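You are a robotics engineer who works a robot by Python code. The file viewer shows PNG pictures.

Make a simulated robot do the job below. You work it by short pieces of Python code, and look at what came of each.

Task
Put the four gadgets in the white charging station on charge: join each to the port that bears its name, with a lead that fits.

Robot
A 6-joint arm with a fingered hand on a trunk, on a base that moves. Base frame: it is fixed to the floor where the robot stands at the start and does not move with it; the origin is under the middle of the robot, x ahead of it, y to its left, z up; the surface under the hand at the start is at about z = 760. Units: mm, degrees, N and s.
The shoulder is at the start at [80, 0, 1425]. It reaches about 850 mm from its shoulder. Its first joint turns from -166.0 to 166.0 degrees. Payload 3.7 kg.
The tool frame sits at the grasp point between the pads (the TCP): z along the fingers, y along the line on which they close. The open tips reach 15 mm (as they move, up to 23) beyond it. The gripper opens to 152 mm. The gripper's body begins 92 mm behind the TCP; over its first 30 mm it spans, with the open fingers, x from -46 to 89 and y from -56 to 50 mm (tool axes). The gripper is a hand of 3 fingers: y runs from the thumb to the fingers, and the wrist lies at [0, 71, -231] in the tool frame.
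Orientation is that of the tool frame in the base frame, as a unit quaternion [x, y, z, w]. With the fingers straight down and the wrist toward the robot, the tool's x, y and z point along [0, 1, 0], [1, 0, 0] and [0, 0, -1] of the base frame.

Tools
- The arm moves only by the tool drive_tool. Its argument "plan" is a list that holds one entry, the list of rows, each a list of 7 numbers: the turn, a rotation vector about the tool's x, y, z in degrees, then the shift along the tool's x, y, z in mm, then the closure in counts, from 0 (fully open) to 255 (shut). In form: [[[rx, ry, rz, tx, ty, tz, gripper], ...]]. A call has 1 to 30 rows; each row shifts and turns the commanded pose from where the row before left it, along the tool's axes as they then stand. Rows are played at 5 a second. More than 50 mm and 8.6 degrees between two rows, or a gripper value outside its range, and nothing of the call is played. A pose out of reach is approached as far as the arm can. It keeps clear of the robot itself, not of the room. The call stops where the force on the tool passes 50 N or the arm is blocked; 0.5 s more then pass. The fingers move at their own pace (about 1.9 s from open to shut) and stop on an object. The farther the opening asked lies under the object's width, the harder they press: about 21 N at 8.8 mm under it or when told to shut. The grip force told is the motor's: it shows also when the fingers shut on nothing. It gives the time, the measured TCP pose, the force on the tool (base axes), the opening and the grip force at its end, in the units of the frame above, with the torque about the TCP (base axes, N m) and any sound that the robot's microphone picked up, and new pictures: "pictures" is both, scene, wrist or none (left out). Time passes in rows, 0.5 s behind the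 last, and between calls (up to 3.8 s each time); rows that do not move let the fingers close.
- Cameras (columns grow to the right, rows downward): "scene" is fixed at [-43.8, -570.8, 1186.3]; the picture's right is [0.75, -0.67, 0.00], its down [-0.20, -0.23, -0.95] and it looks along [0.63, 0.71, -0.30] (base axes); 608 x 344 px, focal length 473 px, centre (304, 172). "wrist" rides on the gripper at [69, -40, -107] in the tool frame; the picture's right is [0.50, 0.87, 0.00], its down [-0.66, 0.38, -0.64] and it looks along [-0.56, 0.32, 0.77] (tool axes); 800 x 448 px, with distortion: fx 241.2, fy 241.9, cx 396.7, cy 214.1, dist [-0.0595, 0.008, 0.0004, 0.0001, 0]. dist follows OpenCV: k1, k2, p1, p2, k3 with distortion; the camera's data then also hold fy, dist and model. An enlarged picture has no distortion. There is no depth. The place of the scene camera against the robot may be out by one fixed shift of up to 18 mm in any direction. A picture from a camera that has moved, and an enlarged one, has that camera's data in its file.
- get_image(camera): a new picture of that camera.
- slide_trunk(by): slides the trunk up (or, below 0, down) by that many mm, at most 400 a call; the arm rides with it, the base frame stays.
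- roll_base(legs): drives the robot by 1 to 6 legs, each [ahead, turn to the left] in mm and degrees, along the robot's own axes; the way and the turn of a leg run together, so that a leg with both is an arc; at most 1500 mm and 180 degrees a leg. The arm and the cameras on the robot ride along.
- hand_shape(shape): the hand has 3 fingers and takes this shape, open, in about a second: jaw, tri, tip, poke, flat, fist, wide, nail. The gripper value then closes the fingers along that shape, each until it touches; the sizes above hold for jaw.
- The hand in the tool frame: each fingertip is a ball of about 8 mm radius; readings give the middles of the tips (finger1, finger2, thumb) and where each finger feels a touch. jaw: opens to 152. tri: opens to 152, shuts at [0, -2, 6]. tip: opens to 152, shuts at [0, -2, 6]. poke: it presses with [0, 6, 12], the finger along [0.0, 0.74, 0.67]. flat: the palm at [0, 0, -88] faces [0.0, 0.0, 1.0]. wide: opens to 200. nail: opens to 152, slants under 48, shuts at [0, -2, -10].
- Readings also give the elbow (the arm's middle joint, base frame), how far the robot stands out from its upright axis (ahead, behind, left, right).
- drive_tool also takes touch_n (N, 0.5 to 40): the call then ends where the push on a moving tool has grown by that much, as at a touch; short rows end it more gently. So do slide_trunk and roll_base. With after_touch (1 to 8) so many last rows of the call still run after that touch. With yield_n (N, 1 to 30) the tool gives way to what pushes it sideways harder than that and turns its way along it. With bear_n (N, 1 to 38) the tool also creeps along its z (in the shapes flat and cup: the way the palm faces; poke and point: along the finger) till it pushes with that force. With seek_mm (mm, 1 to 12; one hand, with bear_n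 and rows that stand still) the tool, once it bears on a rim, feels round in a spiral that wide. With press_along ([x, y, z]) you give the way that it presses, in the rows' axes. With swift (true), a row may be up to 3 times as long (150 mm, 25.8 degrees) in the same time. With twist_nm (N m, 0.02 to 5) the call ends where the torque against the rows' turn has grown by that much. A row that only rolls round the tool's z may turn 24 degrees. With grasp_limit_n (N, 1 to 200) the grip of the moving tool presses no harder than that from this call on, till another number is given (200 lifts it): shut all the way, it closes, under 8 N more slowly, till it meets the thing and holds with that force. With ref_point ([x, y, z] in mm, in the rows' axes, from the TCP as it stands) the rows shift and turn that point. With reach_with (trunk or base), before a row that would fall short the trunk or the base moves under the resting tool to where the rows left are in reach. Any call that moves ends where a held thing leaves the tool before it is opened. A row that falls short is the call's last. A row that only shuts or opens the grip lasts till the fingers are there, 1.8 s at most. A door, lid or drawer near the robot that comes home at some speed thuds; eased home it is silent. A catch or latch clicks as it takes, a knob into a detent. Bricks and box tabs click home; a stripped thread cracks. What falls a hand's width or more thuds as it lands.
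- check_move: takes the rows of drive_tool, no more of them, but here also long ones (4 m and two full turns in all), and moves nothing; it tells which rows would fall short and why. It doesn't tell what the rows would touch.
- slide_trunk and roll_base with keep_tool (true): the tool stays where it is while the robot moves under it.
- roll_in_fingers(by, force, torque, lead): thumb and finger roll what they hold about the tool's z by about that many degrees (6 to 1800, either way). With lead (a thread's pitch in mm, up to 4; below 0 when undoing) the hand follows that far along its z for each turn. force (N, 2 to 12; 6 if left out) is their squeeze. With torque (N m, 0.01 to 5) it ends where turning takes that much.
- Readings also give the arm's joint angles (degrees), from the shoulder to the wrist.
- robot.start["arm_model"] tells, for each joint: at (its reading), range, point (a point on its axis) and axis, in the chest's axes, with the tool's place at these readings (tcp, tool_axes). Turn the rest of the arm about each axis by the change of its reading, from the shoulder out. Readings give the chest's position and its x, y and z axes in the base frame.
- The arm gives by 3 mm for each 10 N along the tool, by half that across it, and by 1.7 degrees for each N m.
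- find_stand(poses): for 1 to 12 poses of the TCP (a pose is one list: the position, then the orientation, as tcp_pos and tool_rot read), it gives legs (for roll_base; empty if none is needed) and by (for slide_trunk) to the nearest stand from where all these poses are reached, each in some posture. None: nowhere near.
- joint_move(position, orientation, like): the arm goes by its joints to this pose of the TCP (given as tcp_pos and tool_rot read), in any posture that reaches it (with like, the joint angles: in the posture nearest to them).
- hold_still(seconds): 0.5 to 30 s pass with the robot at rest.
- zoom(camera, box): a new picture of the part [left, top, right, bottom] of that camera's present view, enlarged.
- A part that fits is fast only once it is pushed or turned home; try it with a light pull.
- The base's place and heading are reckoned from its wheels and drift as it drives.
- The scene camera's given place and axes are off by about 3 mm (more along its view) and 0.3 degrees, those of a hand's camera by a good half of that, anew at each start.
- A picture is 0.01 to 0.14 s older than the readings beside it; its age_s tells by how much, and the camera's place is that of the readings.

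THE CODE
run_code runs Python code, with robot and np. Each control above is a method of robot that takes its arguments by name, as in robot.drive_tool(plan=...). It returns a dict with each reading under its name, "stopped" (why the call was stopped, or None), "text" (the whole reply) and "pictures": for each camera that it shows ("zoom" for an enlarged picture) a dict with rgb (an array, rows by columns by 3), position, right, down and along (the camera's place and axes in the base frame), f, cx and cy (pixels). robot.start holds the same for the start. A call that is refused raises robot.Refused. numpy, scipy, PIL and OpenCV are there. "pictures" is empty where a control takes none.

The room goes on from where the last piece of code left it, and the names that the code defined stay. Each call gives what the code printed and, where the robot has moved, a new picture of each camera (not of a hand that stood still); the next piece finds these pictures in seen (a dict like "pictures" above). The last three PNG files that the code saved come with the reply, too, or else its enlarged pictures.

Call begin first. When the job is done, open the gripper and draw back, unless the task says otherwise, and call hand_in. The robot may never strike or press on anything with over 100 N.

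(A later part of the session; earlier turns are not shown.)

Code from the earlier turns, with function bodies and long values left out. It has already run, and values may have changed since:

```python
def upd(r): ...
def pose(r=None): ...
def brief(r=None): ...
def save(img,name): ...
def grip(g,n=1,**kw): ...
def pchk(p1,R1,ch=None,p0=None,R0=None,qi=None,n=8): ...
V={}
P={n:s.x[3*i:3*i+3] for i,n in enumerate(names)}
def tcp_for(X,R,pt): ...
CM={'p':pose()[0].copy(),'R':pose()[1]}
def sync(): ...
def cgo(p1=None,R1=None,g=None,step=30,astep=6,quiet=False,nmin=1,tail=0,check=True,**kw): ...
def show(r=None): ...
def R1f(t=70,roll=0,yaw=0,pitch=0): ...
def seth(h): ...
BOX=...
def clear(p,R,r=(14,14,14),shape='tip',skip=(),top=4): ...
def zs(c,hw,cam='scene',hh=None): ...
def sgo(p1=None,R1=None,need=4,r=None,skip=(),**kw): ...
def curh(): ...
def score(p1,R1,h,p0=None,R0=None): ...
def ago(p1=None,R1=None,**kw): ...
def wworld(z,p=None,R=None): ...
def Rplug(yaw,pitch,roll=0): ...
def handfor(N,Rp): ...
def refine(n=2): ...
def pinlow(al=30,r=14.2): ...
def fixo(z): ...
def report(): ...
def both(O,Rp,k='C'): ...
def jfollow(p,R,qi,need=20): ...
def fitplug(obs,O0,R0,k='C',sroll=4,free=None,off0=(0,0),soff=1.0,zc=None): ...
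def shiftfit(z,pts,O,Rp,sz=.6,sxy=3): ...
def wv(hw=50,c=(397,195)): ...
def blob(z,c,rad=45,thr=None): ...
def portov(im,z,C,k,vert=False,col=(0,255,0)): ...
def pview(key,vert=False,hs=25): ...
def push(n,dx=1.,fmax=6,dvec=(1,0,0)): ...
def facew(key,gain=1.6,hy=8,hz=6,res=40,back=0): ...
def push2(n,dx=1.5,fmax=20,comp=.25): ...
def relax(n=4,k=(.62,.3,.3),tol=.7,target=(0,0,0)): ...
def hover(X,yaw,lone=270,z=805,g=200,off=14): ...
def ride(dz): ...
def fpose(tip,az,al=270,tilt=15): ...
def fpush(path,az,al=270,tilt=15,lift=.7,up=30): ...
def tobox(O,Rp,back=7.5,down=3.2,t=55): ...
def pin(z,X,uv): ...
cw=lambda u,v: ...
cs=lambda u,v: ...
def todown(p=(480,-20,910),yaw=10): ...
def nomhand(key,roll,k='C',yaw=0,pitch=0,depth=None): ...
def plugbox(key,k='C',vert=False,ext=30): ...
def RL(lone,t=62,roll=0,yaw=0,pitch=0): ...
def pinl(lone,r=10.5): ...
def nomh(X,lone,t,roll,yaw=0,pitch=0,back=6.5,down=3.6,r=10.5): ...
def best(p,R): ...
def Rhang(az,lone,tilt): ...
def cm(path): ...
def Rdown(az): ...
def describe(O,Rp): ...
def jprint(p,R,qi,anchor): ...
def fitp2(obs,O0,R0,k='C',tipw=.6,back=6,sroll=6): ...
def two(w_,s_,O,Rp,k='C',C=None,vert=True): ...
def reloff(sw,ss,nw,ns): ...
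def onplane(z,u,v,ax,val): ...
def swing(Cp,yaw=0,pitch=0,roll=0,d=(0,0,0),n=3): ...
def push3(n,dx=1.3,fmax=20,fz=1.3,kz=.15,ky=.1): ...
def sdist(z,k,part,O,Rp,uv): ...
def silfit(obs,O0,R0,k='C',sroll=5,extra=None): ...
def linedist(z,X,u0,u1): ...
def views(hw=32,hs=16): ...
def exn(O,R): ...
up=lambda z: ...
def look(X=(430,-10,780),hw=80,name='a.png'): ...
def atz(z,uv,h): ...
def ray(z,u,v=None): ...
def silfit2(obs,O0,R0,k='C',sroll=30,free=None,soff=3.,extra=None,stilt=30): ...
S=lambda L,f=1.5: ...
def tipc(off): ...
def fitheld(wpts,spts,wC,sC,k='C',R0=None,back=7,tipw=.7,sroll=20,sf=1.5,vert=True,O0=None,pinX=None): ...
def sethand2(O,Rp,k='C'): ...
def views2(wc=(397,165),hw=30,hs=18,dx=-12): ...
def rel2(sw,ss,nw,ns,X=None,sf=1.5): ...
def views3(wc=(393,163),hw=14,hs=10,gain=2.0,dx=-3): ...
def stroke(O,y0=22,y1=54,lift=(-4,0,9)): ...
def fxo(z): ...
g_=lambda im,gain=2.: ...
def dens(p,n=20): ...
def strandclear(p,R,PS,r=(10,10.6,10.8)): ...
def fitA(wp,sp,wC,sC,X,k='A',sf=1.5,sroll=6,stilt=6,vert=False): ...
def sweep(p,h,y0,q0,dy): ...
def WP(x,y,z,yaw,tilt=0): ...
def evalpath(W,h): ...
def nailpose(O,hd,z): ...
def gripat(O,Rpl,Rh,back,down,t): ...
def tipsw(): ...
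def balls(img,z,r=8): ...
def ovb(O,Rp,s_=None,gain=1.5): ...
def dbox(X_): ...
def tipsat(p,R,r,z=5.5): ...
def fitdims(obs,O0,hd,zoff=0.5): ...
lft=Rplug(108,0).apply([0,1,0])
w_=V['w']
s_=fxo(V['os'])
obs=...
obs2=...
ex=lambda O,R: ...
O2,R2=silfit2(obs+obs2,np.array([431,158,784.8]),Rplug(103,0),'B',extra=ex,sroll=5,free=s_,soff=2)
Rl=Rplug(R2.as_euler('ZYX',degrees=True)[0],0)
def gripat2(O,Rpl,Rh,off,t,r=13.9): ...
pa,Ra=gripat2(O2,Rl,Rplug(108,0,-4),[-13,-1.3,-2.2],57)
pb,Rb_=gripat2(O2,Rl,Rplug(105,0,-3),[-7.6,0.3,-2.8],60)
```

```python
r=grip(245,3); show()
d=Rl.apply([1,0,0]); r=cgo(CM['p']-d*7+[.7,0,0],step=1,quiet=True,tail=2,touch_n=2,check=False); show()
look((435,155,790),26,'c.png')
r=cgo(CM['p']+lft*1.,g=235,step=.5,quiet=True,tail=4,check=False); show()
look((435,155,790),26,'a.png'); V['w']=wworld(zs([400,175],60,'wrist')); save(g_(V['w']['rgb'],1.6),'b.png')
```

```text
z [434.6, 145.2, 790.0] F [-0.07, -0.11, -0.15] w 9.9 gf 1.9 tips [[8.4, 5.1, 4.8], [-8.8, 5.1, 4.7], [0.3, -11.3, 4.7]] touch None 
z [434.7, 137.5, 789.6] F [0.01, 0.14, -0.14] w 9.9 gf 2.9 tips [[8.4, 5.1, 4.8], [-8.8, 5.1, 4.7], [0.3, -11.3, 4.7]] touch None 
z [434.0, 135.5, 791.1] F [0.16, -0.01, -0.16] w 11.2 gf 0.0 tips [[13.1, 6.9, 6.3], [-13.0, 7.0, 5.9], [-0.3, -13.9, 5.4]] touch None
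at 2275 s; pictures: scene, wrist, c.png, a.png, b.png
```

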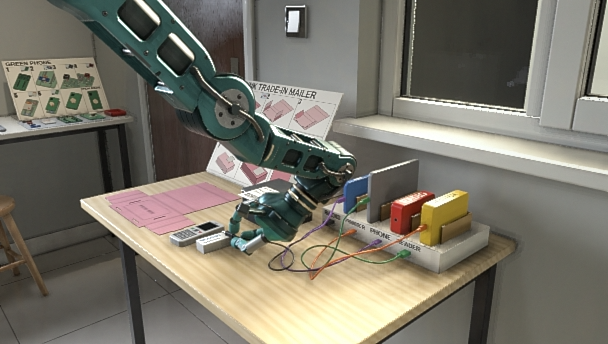

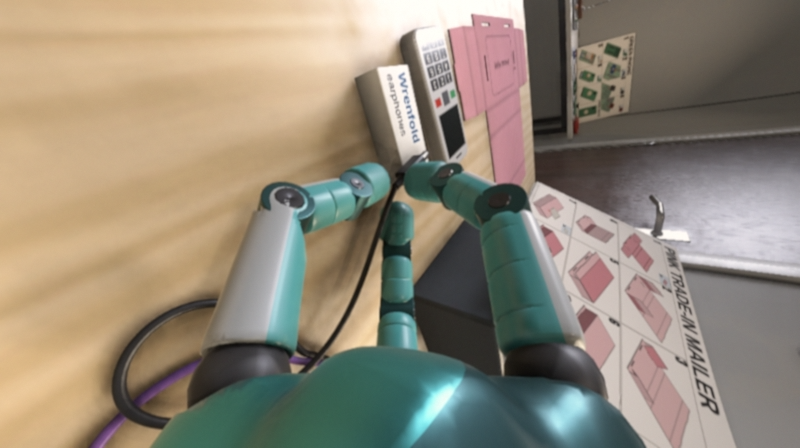

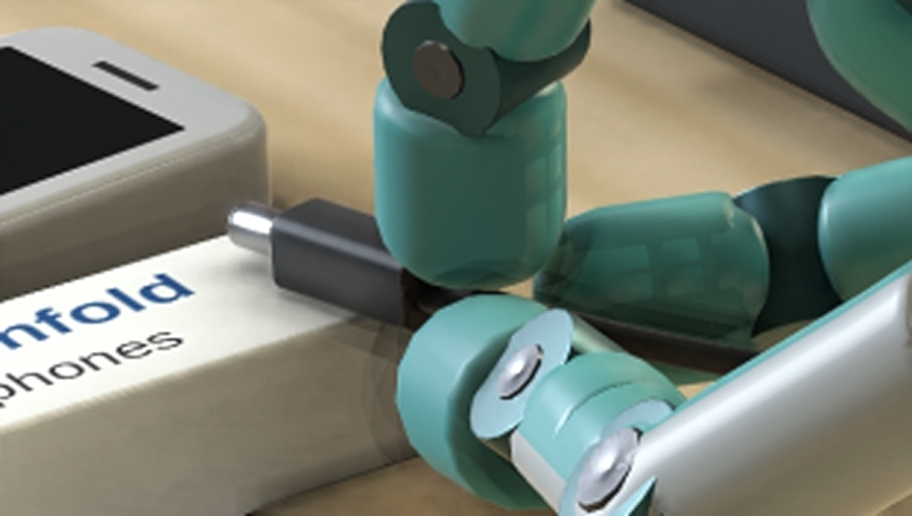

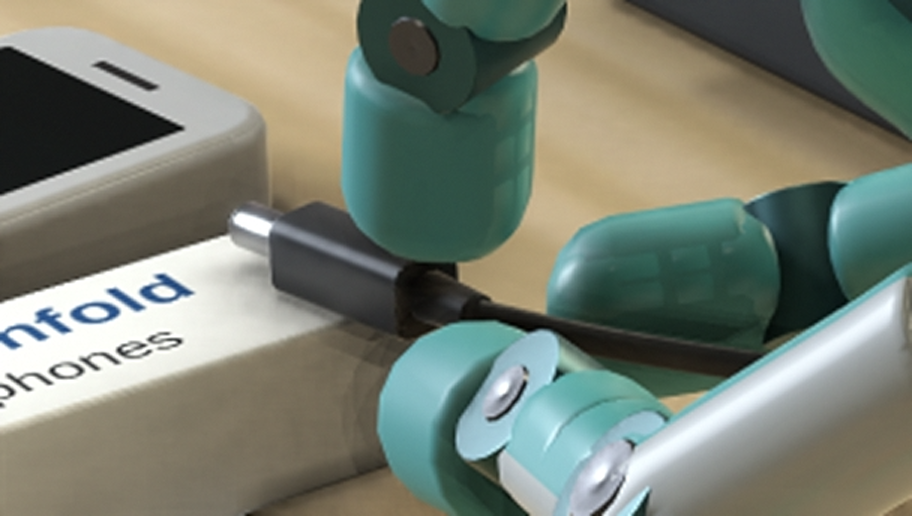

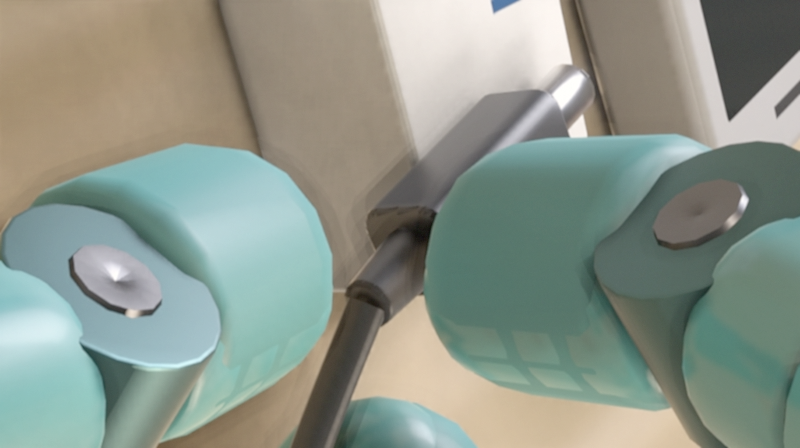

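```python
w_=V['w']; s_=fxo(V['os'])
obs=[(w_,0,uv) for uv in [(367,217),(425,155),(487,95),(540,89),(568,130),(375,243)]]+[(w_,2,uv) for uv in [(346,291),(384,324),(422,292),(380,247)]]+[(w_,1,uv) for uv in [(545,86),(570,64),(595,90),(570,126)]]
obs2=[(s_,0,(uv[0]/1.5,uv[1]/1.5)) for uv in [(316,201),(270,228),(272,286),(402,335),(457,268)]]+[(s_,1,(uv[0]/1.5,uv[1]/1.5)) for uv in [(228,224),(250,202),(240,247)]]
ex=lambda O,R:[((O+R.apply([8,0,0]))[2]-784.5)/.7,R.apply([1,0,0])[2]*22/3.]
O2,R2=silfit2(obs+obs2,np.array([430,155,784.5]),Rplug(101,0),'B',extra=ex,sroll=3,free=s_,soff=2); print(R2.as_euler('ZYX',degrees=True))
Rl=Rplug(R2.as_euler('ZYX',degrees=True)[0],0)
print([Rl.inv().apply(t-O2).round(1) for t in tipsw()])
print([atz(w_,uv,780.1).round(1) for uv in [(375,0),(418,160)]])
pb,Rb_=gripat2(O2,Rl,Rplug(104,0,-3),[-7.,0.3,-2.8],60)
print(pb-CM['p'],pchk(pb,Rb_))
r=cgo(pb,Rb_,step=2,astep=1,quiet=True,tail=2,touch_n=2,check=False); show()
look((435,155,790),26,'c.png'); V['w']=wworld(zs([400,178],60,'wrist')); ovb(O2,R2)
```

```text
res [ 0.08  0.16  0.04  0.11 -0.07  0.03 -0.07 -0.07  0.02 -0.08 -0.59  0.03 -0.04 -0.24 -0.03 -0.1   0.13 -0.12  0.05  0.15 -0.06 -0.07 -0.01 -0.  ] off [-0.6  -0.03]
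O [429.2 154.9 784.5] axis [-0.15  0.99 -0.01] wide az -171.6
[98.42  0.74  3.49]
[array([-4.1,  0.5, 15.2]), array([-14.2, -15.8,  -2.6]), array([-18.4,   8.2,  -3.6])]
[array([408.3, 164.1, 780.1]), array([423.6, 163.7, 780.1])]
[-4.75  7.9  -0.13] (array([   2.29,   33.15,   35.24,   20.97, -110.03,  -66.2 ]), np.float64(4.972045860086737), np.float64(4.813137433660177e-13))
z [430.4, 144.2, 791.0] F [-0.55, 0.5, -0.07] w 11.2 gf 0.1 tips [[13.1, 6.9, 6.3], [-13.0, 7.0, 5.9], [-0.3, -13.9, 5.4]] touch None
at 2277 s; pictures: scene, wrist, c.png, a.png
```

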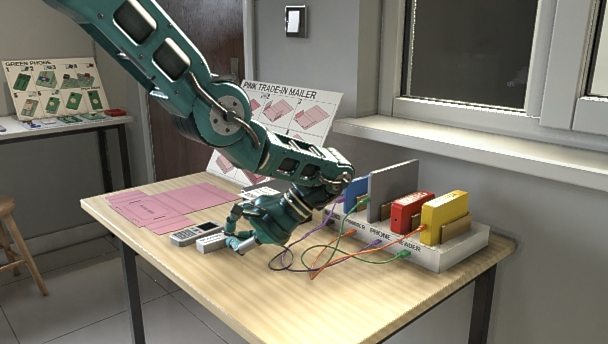

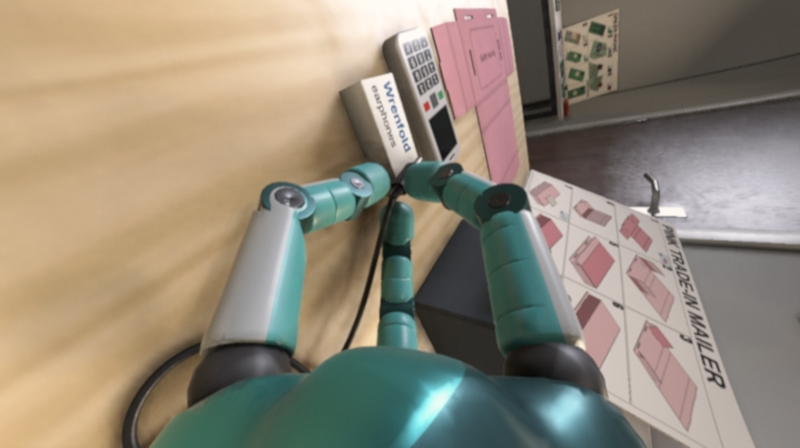

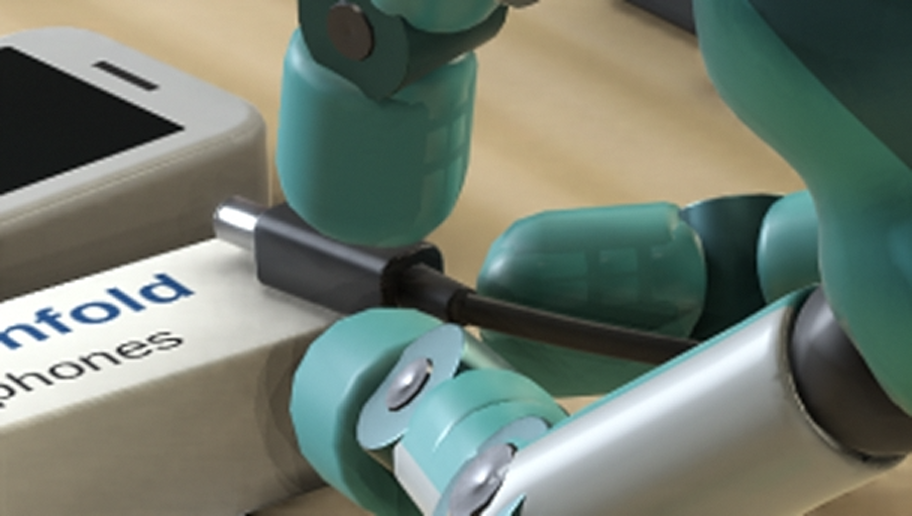

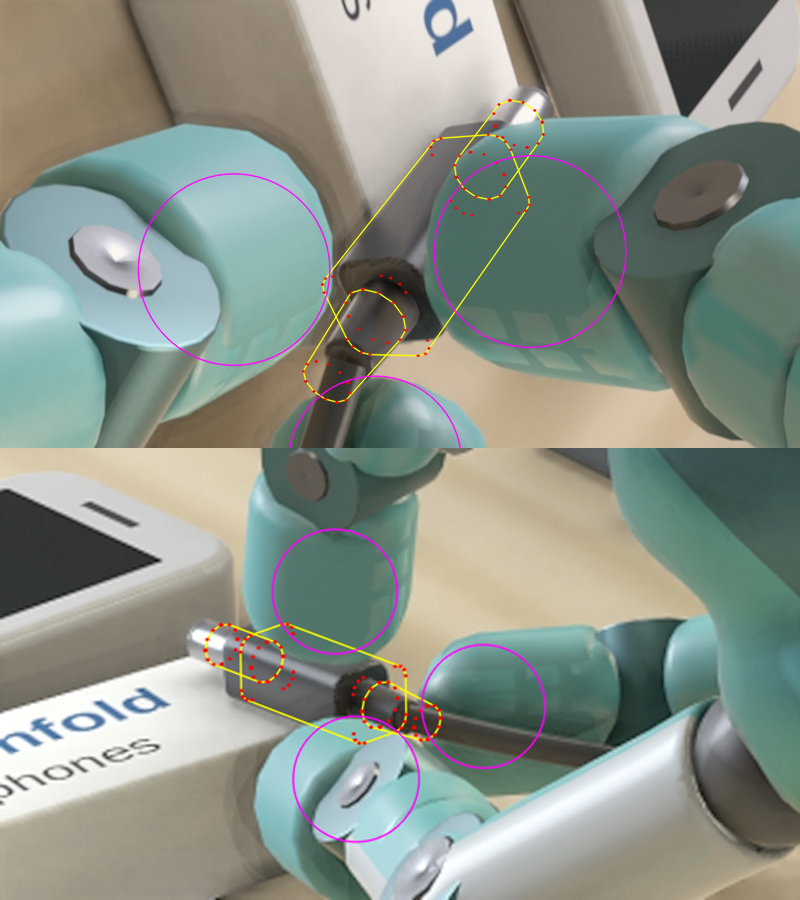

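```python
d=Rl.apply([1,0,0]); r=cgo(CM['p']+d*3.8,step=2,quiet=True,tail=2,touch_n=2,check=False); show()
look((432,155,788),22,'a.png'); V['w']=wworld(zs([400,182],50,'wrist')); save(g_(V['w']['rgb'],1.8),'b.png')
```

```text
z [429.3, 147.7, 790.8] F [-0.25, -0.25, -0.21] w 11.2 gf 0.1 tips [[13.1, 6.9, 6.3], [-13.0, 7.0, 5.9], [-0.3, -13.9, 5.4]] touch None
at 2278 s; pictures: scene, wrist, a.png, b.png
```

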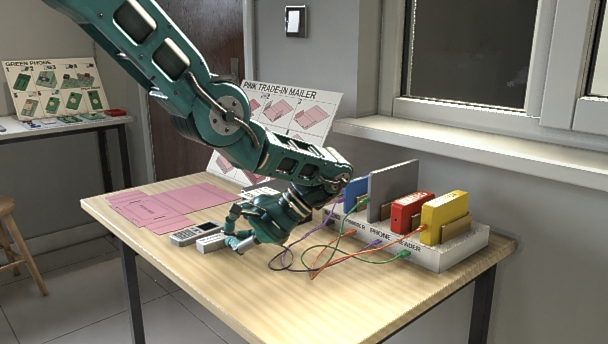

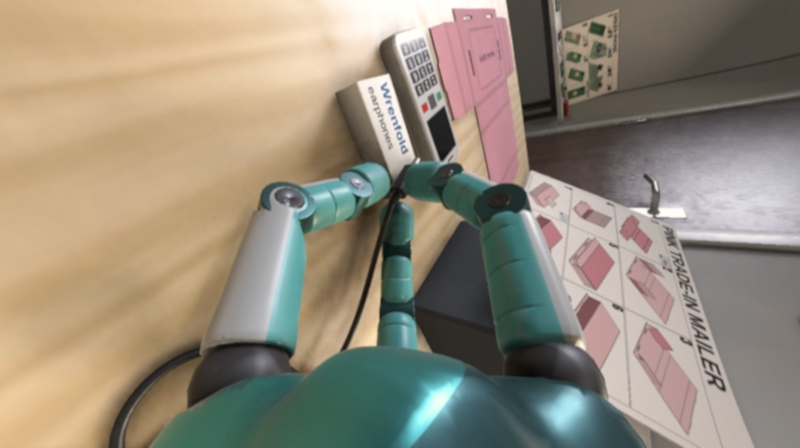

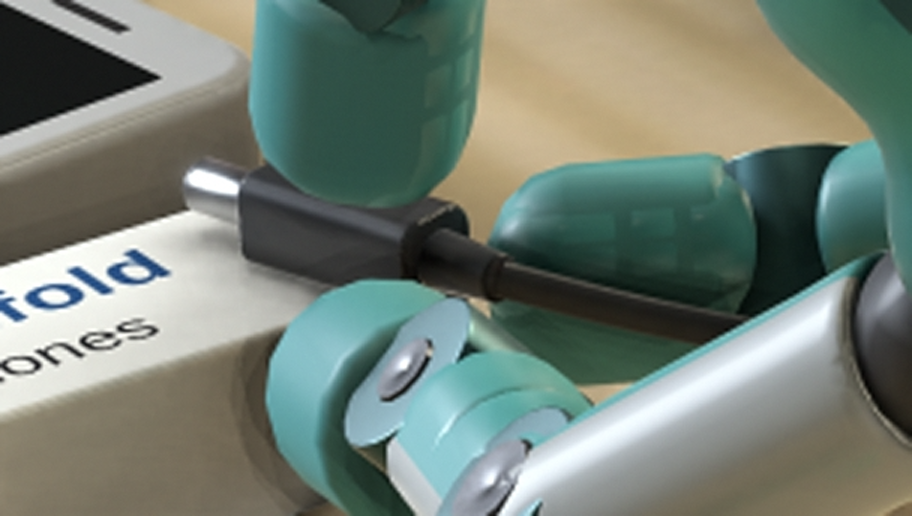

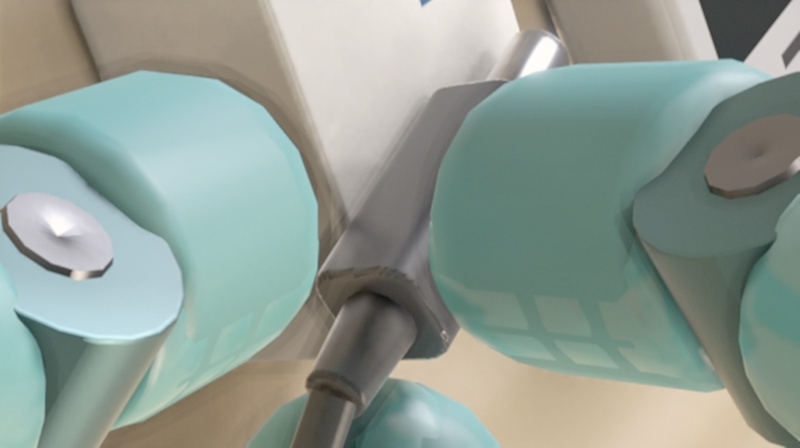

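```python
w_=V['w']; s_=fxo(V['os'])
obs=[(w_,0,uv) for uv in [(317,283),(378,183),(438,89),(495,80),(458,328),(440,356),(410,358)]]+[(w_,2,uv) for uv in [(306,380),(340,314),(360,417),(398,365)]]+[(w_,1,uv) for uv in [(492,74),(524,32),(552,33),(570,60)]]
obs2=[(s_,0,(uv[0]/1.5,uv[1]/1.5)) for uv in [(268,165),(240,192),(243,257),(330,282),(467,215),(468,235)]]+[(s_,1,(uv[0]/1.5,uv[1]/1.5)) for uv in [(183,182),(207,158),(195,208)]]+[(s_,2,(uv[0]/1.5,uv[1]/1.5)) for uv in [(503,256),(490,299)]]
ex=lambda O,R:[((O+R.apply([8,0,0]))[2]-784.5)/1.,R.apply([1,0,0])[2]*22/3.]
O2,R2=silfit2(obs+obs2,np.array([429,158,784.5]),Rplug(100,0),'B',extra=ex,sroll=3,free=s_,soff=2); print(R2.as_euler('ZYX',degrees=True))
Rl=Rplug(R2.as_euler('ZYX',degrees=True)[0],0)
print([Rl.inv().apply(t-O2).round(1) for t in tipsw()],[Rl.inv().apply(t-O2).round(1) for t in tipsat(CM['p'],CM['R'],11.5,5)])
print([atz(w_,uv,780.1).round(1) for uv in [(262,0),(345,215)]])
ovb(O2,R2,V['os2'])
```

```text
res [-0.01  0.09  0.13  0.   -0.2  -0.04  0.02 -0.01 -0.07  0.17  0.14 -0.04 -0.07  0.12 -0.11 -0.15 -0.2   0.15 -0.26 -0.06 -0.08  0.19 -0.06 -0.29 -0.39 -0.21
  0.01  0.02] off [ 0.16 -0.4 ]
O [430.4 159.7 784.3] axis [-0.24  0.97 -0.  ] wide az -166.1
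[103.86   0.03   0.46]
[array([ 3.8,  4.5, 16. ]), array([-7.8, -9.7, -2.6]), array([-8. , 14.8, -3.2])] [array([ 1. ,  3.8, 13.8]), array([-7.6, -6.9, -0.6]), array([-7.6, 12.9, -1.6])]
[array([406.7, 164.5, 780.1]), array([424.2, 164.4, 780.1])]
at 2278 s; pictures: a.png
```

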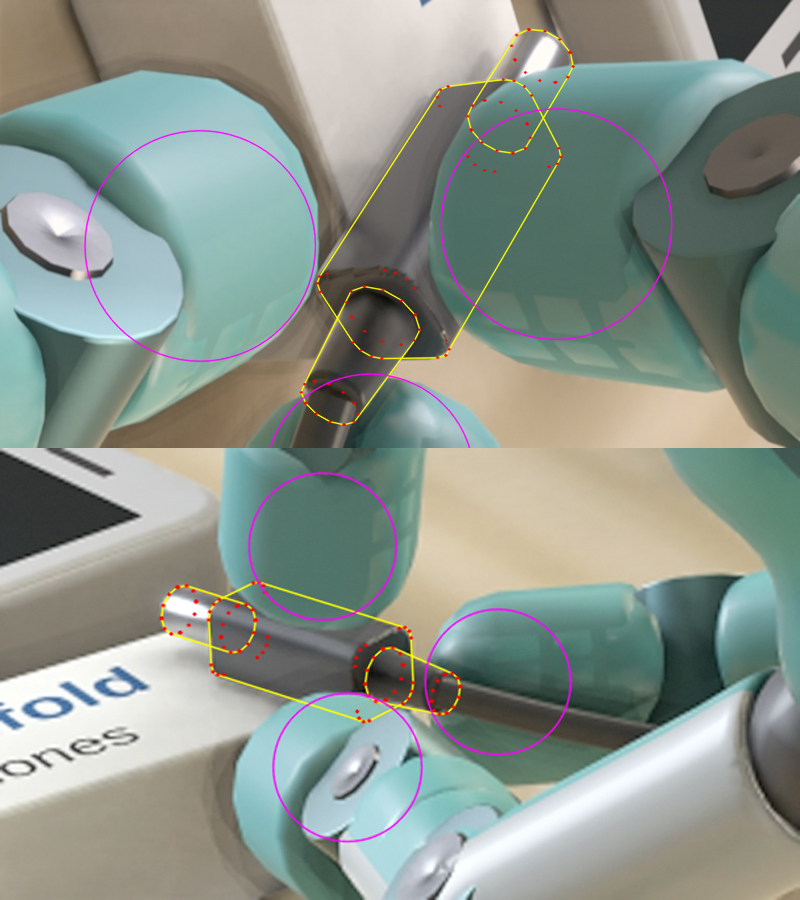

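```python
d=Rl.apply([1,0,0]); lf=Rl.apply([0,1,0])
r=cgo(CM['p']+d*1.8+[0,0,-.9],step=2,quiet=True,tail=1,check=False)
r=cgo(CM['p']-lf*1.6,g=240,step=.5,quiet=True,tail=3,check=False,grasp_limit_n=3); show()
r=grip(247,4); show()
look((432,155,788),22,'a.png'); V['w']=wworld(zs([400,182],50,'wrist')); save(g_(V['w']['rgb'],1.8),'b.png')
```

```text
z [430.3, 150.2, 789.8] F [-0.09, 0.0, 0.51] w 8.6 gf 0.0 tips [[10.5, 6.4, 5.4], [-11.2, 6.7, 5.7], [0.0, -12.2, 6.8]] touch None 
z [430.1, 150.2, 789.8] F [0.14, -0.06, 0.11] w 6.7 gf 2.6 tips [[9.4, 5.1, 4.7], [-9.7, 5.6, 6.3], [0.1, -10.3, 6.2]] touch [[4.5, 1.7, 8.8], [-5.4, 1.7, 5.8], [-1.6, -2.9, 5.7]]
at 2282 s; pictures: scene, wrist, a.png, b.png
```

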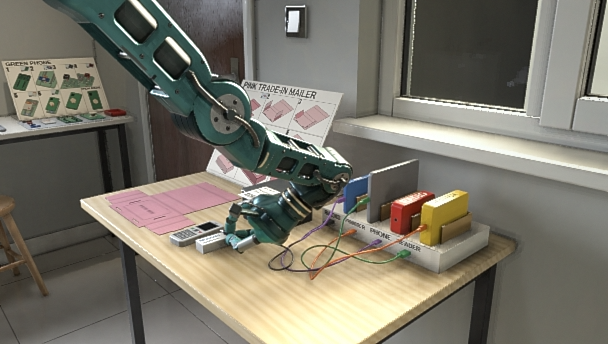

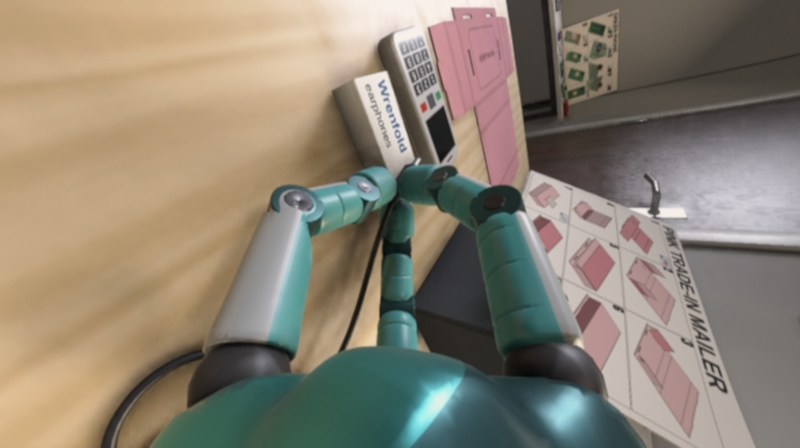

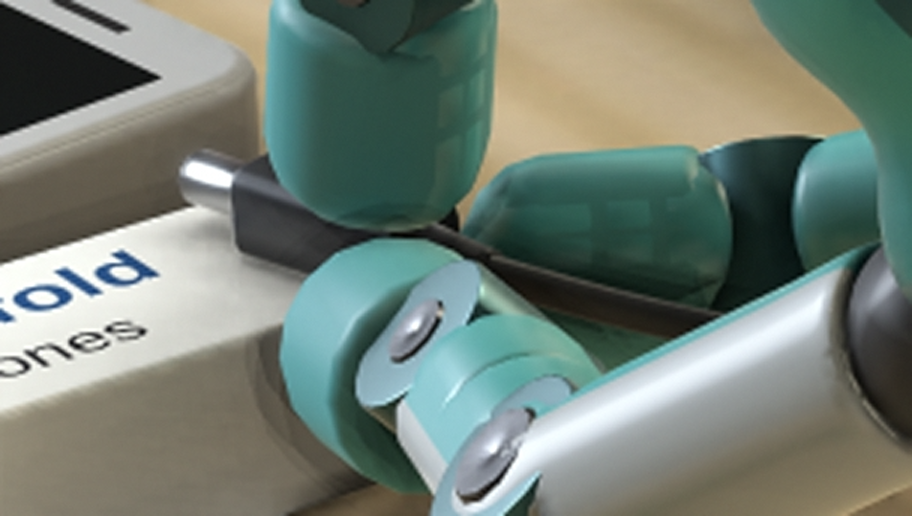

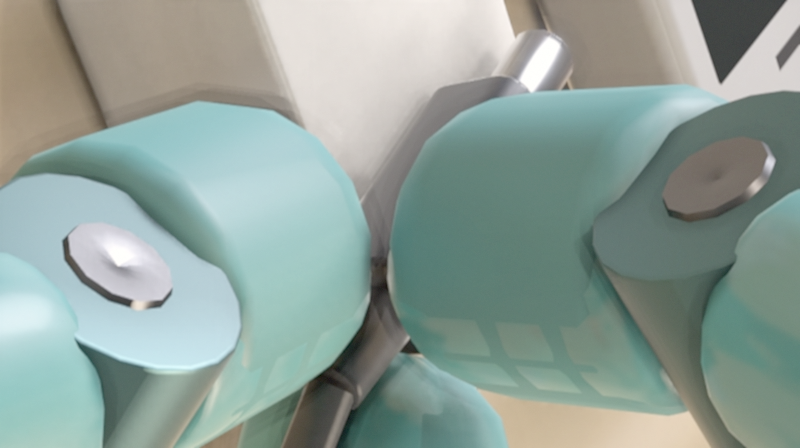

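```python
print(pchk(CM['p']+[0,-3,8],CM['R']))
r=upd(robot.slide_trunk(by=12,touch_n=3)); print(r['stopped']); sync(); r=grip(247,3); show()
look((432,158,797),22,'a.png'); V['w']=wworld(zs([400,178],50,'wrist')); save(g_(V['w']['rgb'],1.8),'b.png')
```

```text
(array([   1.92,   31.92,   39.36,   21.64, -112.58,  -64.73]), np.float64(2.4220307276644775), np.float64(2.246216505588305e-13))
None
z [430.6, 151.1, 801.5] F [-0.31, -0.03, -0.16] w 6.6 gf 2.8 tips [[9.4, 5.1, 4.7], [-9.7, 5.6, 6.3], [0.1, -10.3, 6.2]] touch [[2.7, 1.9, 8.1], [-5.4, 2.1, 7.4], [-2.2, -3.2, 6.8]]
at 2284 s; pictures: scene, wrist, a.png, b.png
```

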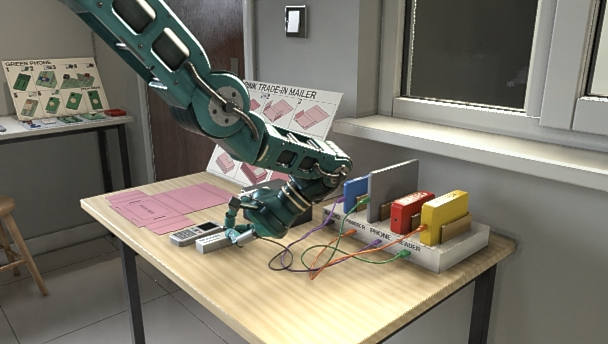

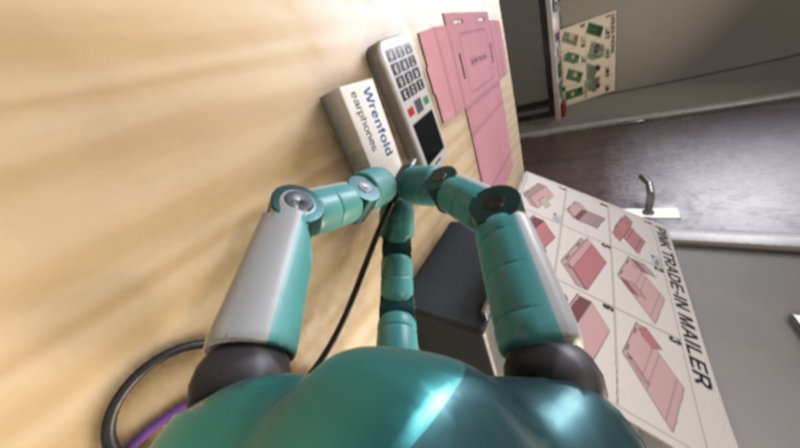

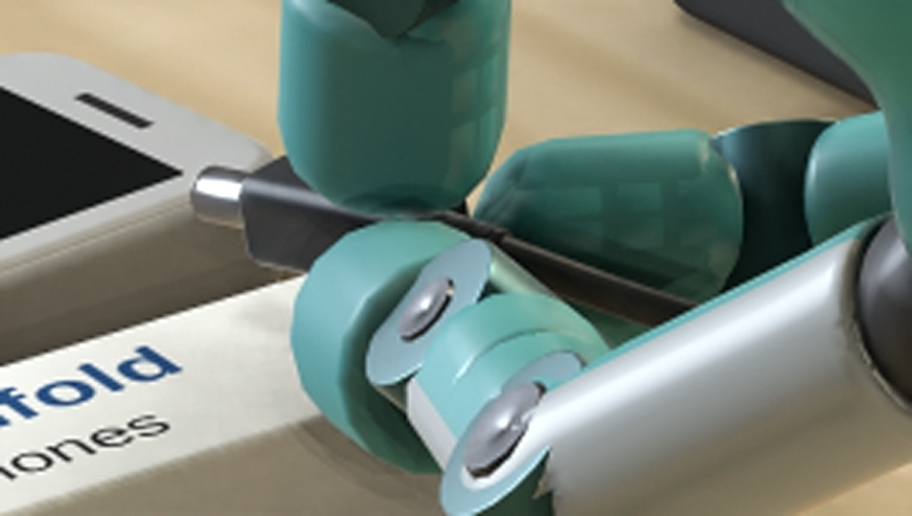

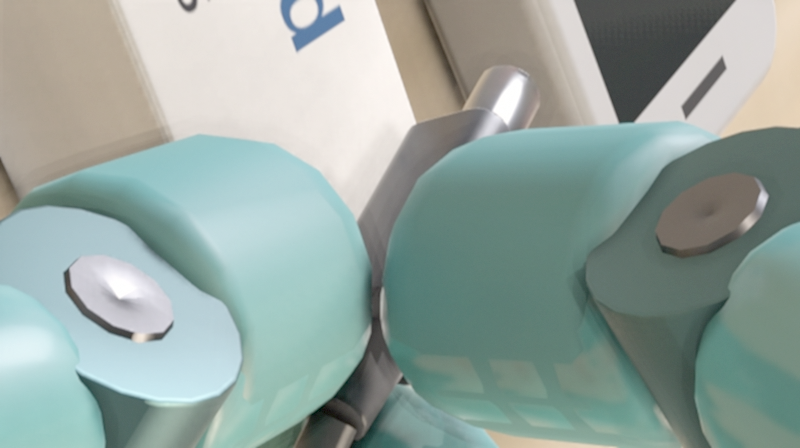

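```python
w_=V['w']; s_=fxo(V['os'])
obs=[(w_,0,uv) for uv in [(358,218),(385,170),(416,125),(450,114),(485,110)]]+[(w_,2,uv) for uv in [(325,406),(360,438),(398,383)]]+[(w_,1,uv) for uv in [(465,106),(487,70),(510,65),(539,97),(530,125)]]
obs2=[(s_,0,(uv[0]/1.5,uv[1]/1.5)) for uv in [(282,156),(243,180),(246,255),(300,270)]]+[(s_,1,(uv[0]/1.5,uv[1]/1.5)) for uv in [(190,193),(212,166),(203,218)]]
tc=tipc(np.zeros(3))
def ex(O,R):
    e=R.inv().apply(tc-O); return [(e[0]+3.8)/2,e[1]/.8,(e[2]-2.5)/.8]
O2,R2=silfit2(obs+obs2,tc+Rplug(104,-5).apply([4,0,-2.5]),Rplug(104,-5),'B',extra=ex,sroll=10,free=s_,soff=3); print(R2.as_euler('ZYX',degrees=True))
print([R2.inv().apply(t-O2).round(1) for t in tipsw()])
ovb(O2,R2,V['os2'])
V['off']=np.zeros(3); sethand2(O2,Rplug(R2.as_euler('ZYX',degrees=True)[0],-R2.as_euler('ZYX',degrees=True)[1],-3),'B')
BOX['pRADIO_b']=([613.5,75.5,777.6],[635.5,90.5,785.6])
C=P['red']; print(C)
for N in [C+[-30,0,0],C+[9,0,0]]:
    p,R=handfor(N,Rplug(0,0,0)); print(p.round(1),R.apply([0,0,1]).round(3),clear(p,R,r=(11,11,11),top=5))
    print([(hh,round(score(p,R,hh,p,R),1)) for hh in [1320,1360,1400,1440,1470]])
```

```text
res [ 0.35  0.31 -0.08 -0.04 -0.27 -0.76 -0.14 -0.27 -0.03  0.02  0.08  0.    0.12 -0.02 -0.25  0.25  0.23  0.12  0.19 -0.31  0.02  0.01  0.  ] off [-1.55  0.23]
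O [430.4 160.4 796. ] axis [-0.2   0.97 -0.14] wide az -168.4
[101.49   7.73  -0.51]
[array([-1.4,  2.6, 12.2]), array([-5.7, -8.1, -3. ]), array([-6.2, 10.5, -3.3])]
[637.95 -80.86 835.34]
[567.5 -79.3 839.5] [ 0.93  0.03 -0.38] [(50.9, 'red', 'f10'), (55.6, 'pREADER_b', 'f20'), (56.8, 'red', 'f20'), (56.9, 'yellow_b', 'f20'), (57.4, 'red', 'th0')]
[(1320, np.float64(37.9)), (1360, np.float64(43.3)), (1400, np.float64(45.2)), (1440, np.float64(28.0)), (1470, np.float64(2.3))]
[606.5 -79.3 839.5] [ 0.93  0.03 -0.38] [(11.9, 'red', 'f10'), (17.8, 'red', 'f20'), (18.4, 'red', 'th0'), (20.4, 'red', 'f11'), (28.7, 'station', 'f20')]
[(1320, np.float64(41.3)), (1360, np.float64(46.9)), (1400, np.float64(34.6)), (1440, np.float64(10.4)), (1470, np.float64(-15.9))]
at 2284 s; pictures: a.png
```

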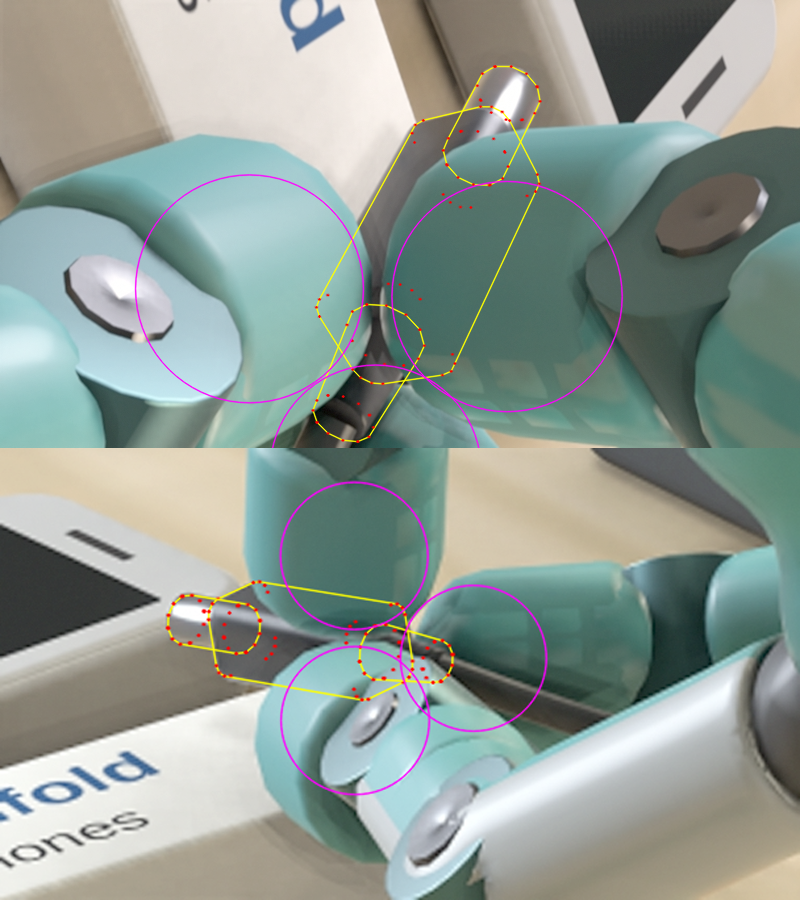

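```python
r=upd(robot.slide_trunk(by=35)); sync(); show()
r=cgo(CM['p']+[0,-12,0],Rplug(97,0,-3)*R1f(62,0),step=4,astep=2,quiet=True); show()
r=upd(robot.slide_trunk(by=50)); sync(); show()
r=ago([470,90,888],R1f(62,0,65),step=10,astep=3); show()
look((490,50,830),110)
```

```text
z [429.4, 150.6, 836.6] F [0.5, -0.1, 0.6] w 6.1 gf 3.4 tips [[9.4, 5.1, 4.7], [-9.7, 5.6, 6.3], [0.1, -10.3, 6.2]] touch [[3.4, 2.1, 7.5], [-5.2, 2.1, 6.6], [-2.3, -2.7, 6.7]] 
z [431.6, 137.4, 836.1] F [-0.4, 0.7, 0.7] w 6.1 gf 2.7 tips [[9.4, 5.1, 4.7], [-9.7, 5.6, 6.3], [0.1, -10.3, 6.2]] touch [[3.6, 2.4, 8.1], [-4.8, 2.3, 6.9], [-1.4, -2.8, 6.8]] 
z [430.5, 138.4, 887.4] F [1.0, 0.1, -0.6] w 6.1 gf 3.2 tips [[9.4, 5.1, 4.7], [-9.7, 5.6, 6.3], [0.1, -10.3, 6.2]] touch [[2.6, 1.6, 8.5], [-4.8, 1.9, 6.2], [-2.7, -3.1, 6.7]] 
trunk -> 1448
z [469.2, 91.1, 887.5] F [0.1, 0.0, 0.5] w 6.1 gf 2.7 tips [[9.4, 5.1, 4.7], [-9.7, 5.6, 6.3], [0.1, -10.3, 6.2]] touch [[3.5, 1.5, 8.4], [-5.2, 2.4, 6.6], [-1.5, -3.1, 6.9]]
at 2290 s; pictures: scene, wrist, a.png
```

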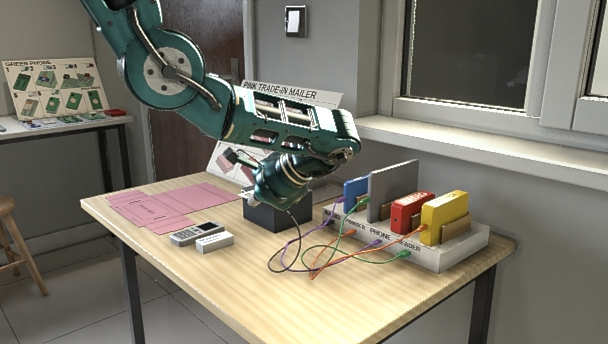

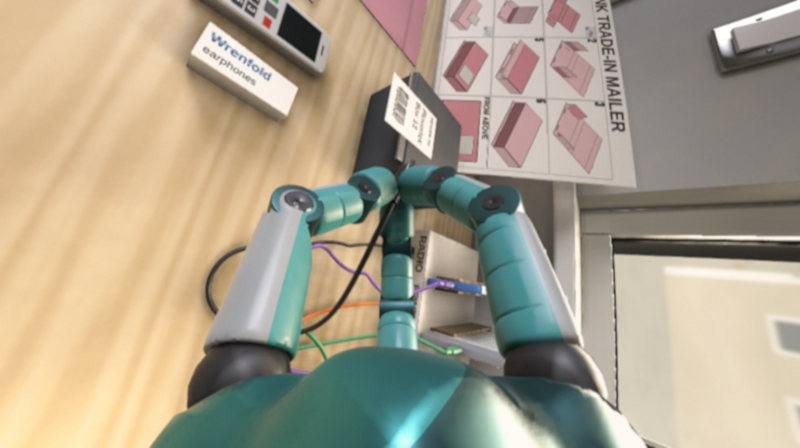

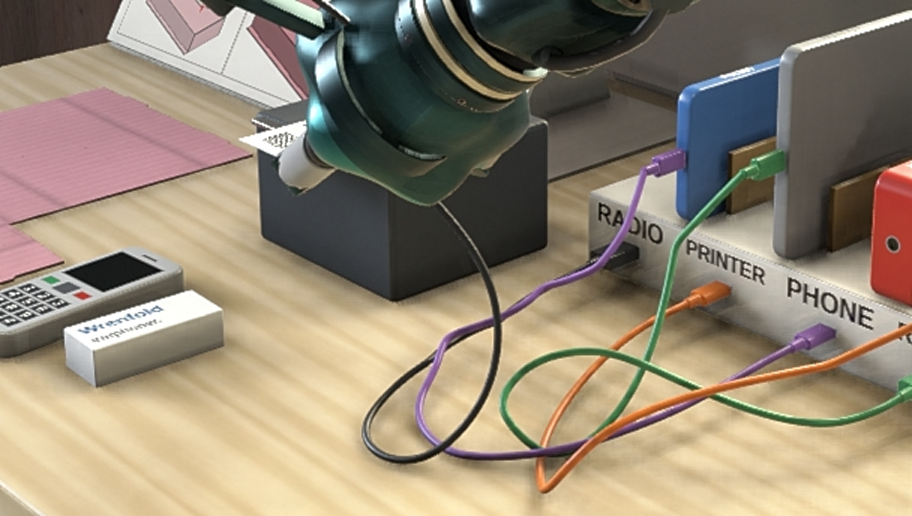

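```python
r=ago([495,20,893],R1f(64,0,35),step=10,astep=3); show()
p,R=handfor(C+[-75,10,45],Rplug(5,0,0)); r=ago(p,R,step=10,astep=3); show()
look((520,-10,830),110)
```

```text
z [494.6, 19.5, 892.4] F [-0.2, 0.5, 0.2] w 6.3 gf 2.8 tips [[8.9, 5.5, 4.7], [-9.7, 5.6, 6.3], [0.4, -8.8, 6.0]] touch [[3.0, 2.1, 9.0], [-4.1, 2.2, 6.8], [-2.0, -3.1, 7.1]] 
z [521.6, -72.5, 884.4] F [-0.7, -0.2, -0.5] w 6.3 gf 3.1 tips [[8.9, 5.5, 4.7], [-9.7, 5.6, 6.3], [0.4, -8.8, 6.0]] touch [[2.9, 2.1, 9.1], [-4.5, 2.2, 6.7], [-1.5, -3.3, 6.7]]
at 2295 s; pictures: scene, wrist, a.png
```

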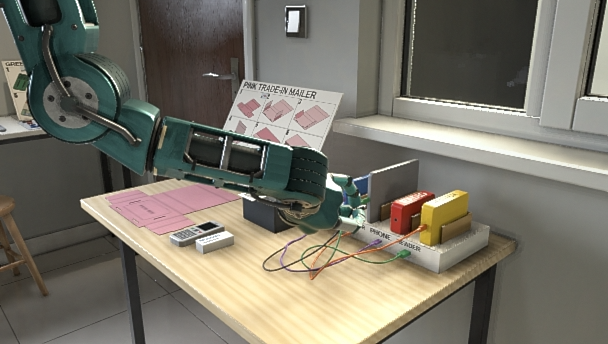

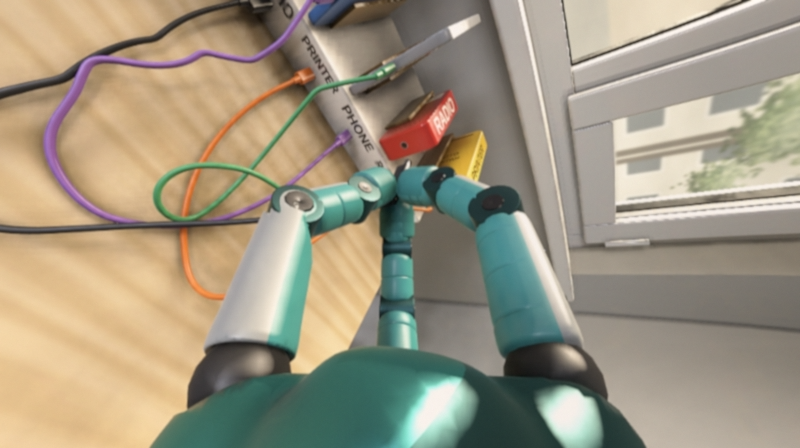

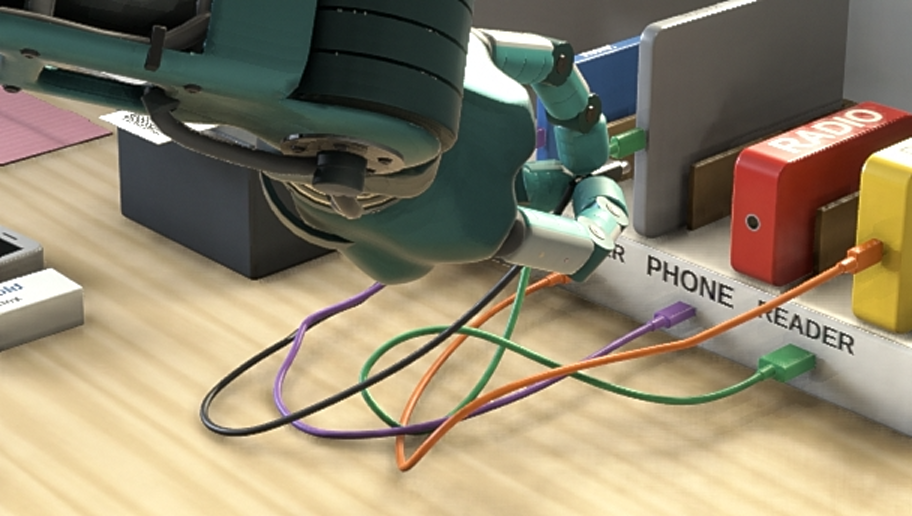

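```python
p,R=handfor(C+[-35,0,25],Rplug(0,0,0)); r=ago(p,R,step=10,astep=3); show()
r=upd(robot.slide_trunk(by=-22,touch_n=3)); sync(); print(r['stopped'],curh())
seth(1385); refine(1)
p,R=handfor(C+[-12,0,0],Rplug(0,0,0)); r=sgo(p,R,step=4,touch_n=3,tail=3); brief(r)
views3(wc=(410,163),hw=26,hs=18,dx=-17)
```

```text
z [562.8, -77.8, 863.0] F [-0.2, -0.4, 0.4] w 6.3 gf 3.5 tips [[8.9, 5.5, 4.7], [-9.7, 5.6, 6.3], [0.4, -8.8, 6.0]] touch [[3.1, 0.5, 8.9], [-4.8, 1.8, 6.7], [-1.2, -2.6, 7.2]] 
None 1427.4
refine [-0.17  0.23  0.8 ] [ 0.04 -0.01 -0.06]
t 2303.0 stop: None | p [584.7 -78.5 839.6] | F [0.6, -0.3, 0.0] T [0.0, -0.03, 0.02] | w 6.3 gf 3.0 | q [25.5, 10.2, 0.0, 65.8, 56.7, -66.4, -8.5]
    {'mean force': [0.18, 0.0, -0.41], 'fingertips': [[8.9, 5.5, 4.7], [-9.7, 5.6, 6.3], [0.4, -8.8, 6.0]], 'touch': [[3.0, 0.6, 8.3], [-4.7, 1.8, 6.9], [-1.5, -2.9, 6.9]], "joints allow a turn about the tool's z of": [120.0, -200.0]}
at 2303 s; pictures: scene, wrist, a.png, b.png
```

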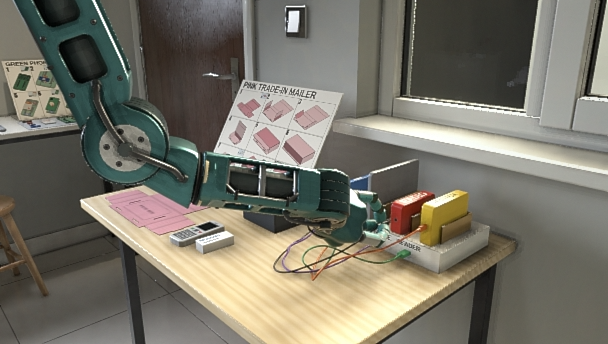

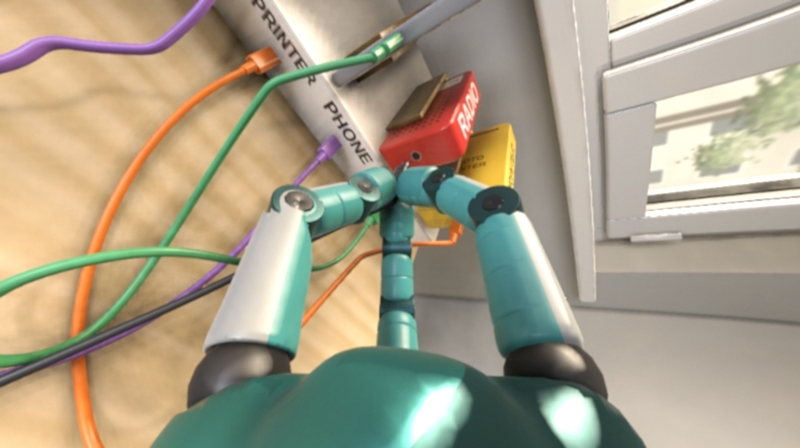

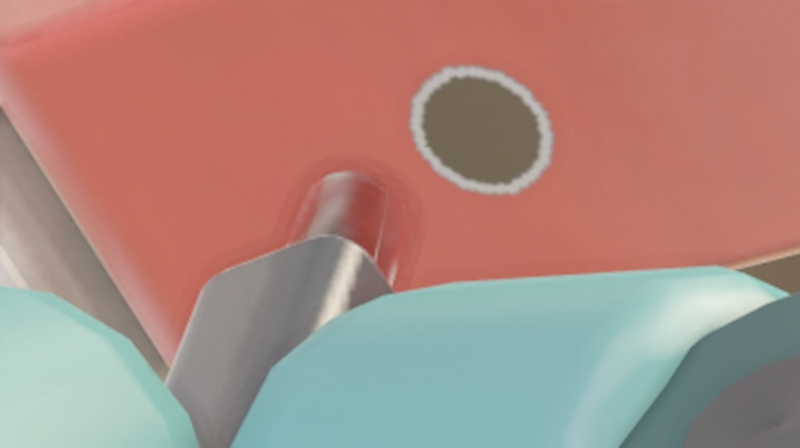

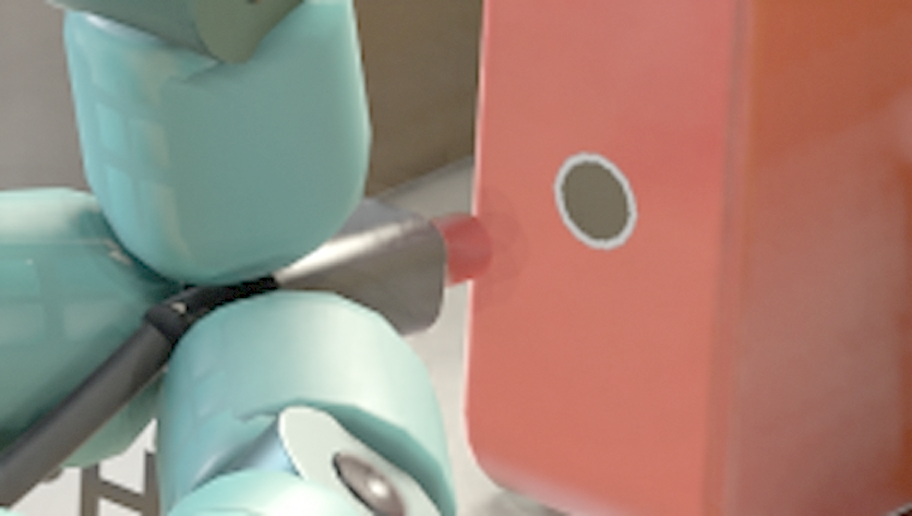

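```python
O,Rp=fitA([(0,[(165,383),(207,282),(260,258),(330,235),(360,248),(392,290)]),(1,[(288,243),(320,180),(345,171),(385,186),(394,285)])],[(0,[(365,198),(410,211),(432,222),(445,260),(443,305),(428,329),(402,334)]),(1,[(437,219),(468,216),(491,245),(480,276),(447,286)])],(482,130),(596,201),C,k='B',sroll=15,stilt=12)
print([Rp.inv().apply(t+V['off']-O).round(1) for t in tipsw()])
```

```text
pin [ 1.85 -3.24]
pin [-0.22 -0.15]
res [ 0.14  0.09  0.03 -0.03 -0.08 -0.01 -0.09 -0.03  0.06 -0.05  0.15  0.15  0.05 -0.15  0.08  0.27  0.   -0.18 -0.19 -0.21 -0.06 -0.07 -0.16] off [0. 0.]
O [595.6 -78.2 837.8] axis [ 0.99  0.03 -0.13] wide az 91.8
yaw 1.5 pitch -7.4 roll -1.9 nose-C [-11.92   3.45  -1.47] tips in plug [-2.  -0.3  1.4] off [2.96 1.32 1.86] dO [-2.61  1.31  0.62]
[array([-0.4, -0.2, 11.6]), array([-2.8, -9.1, -4.7]), array([-2.8,  8.4, -2.5])]
at 2303 s; pictures: a.png
```

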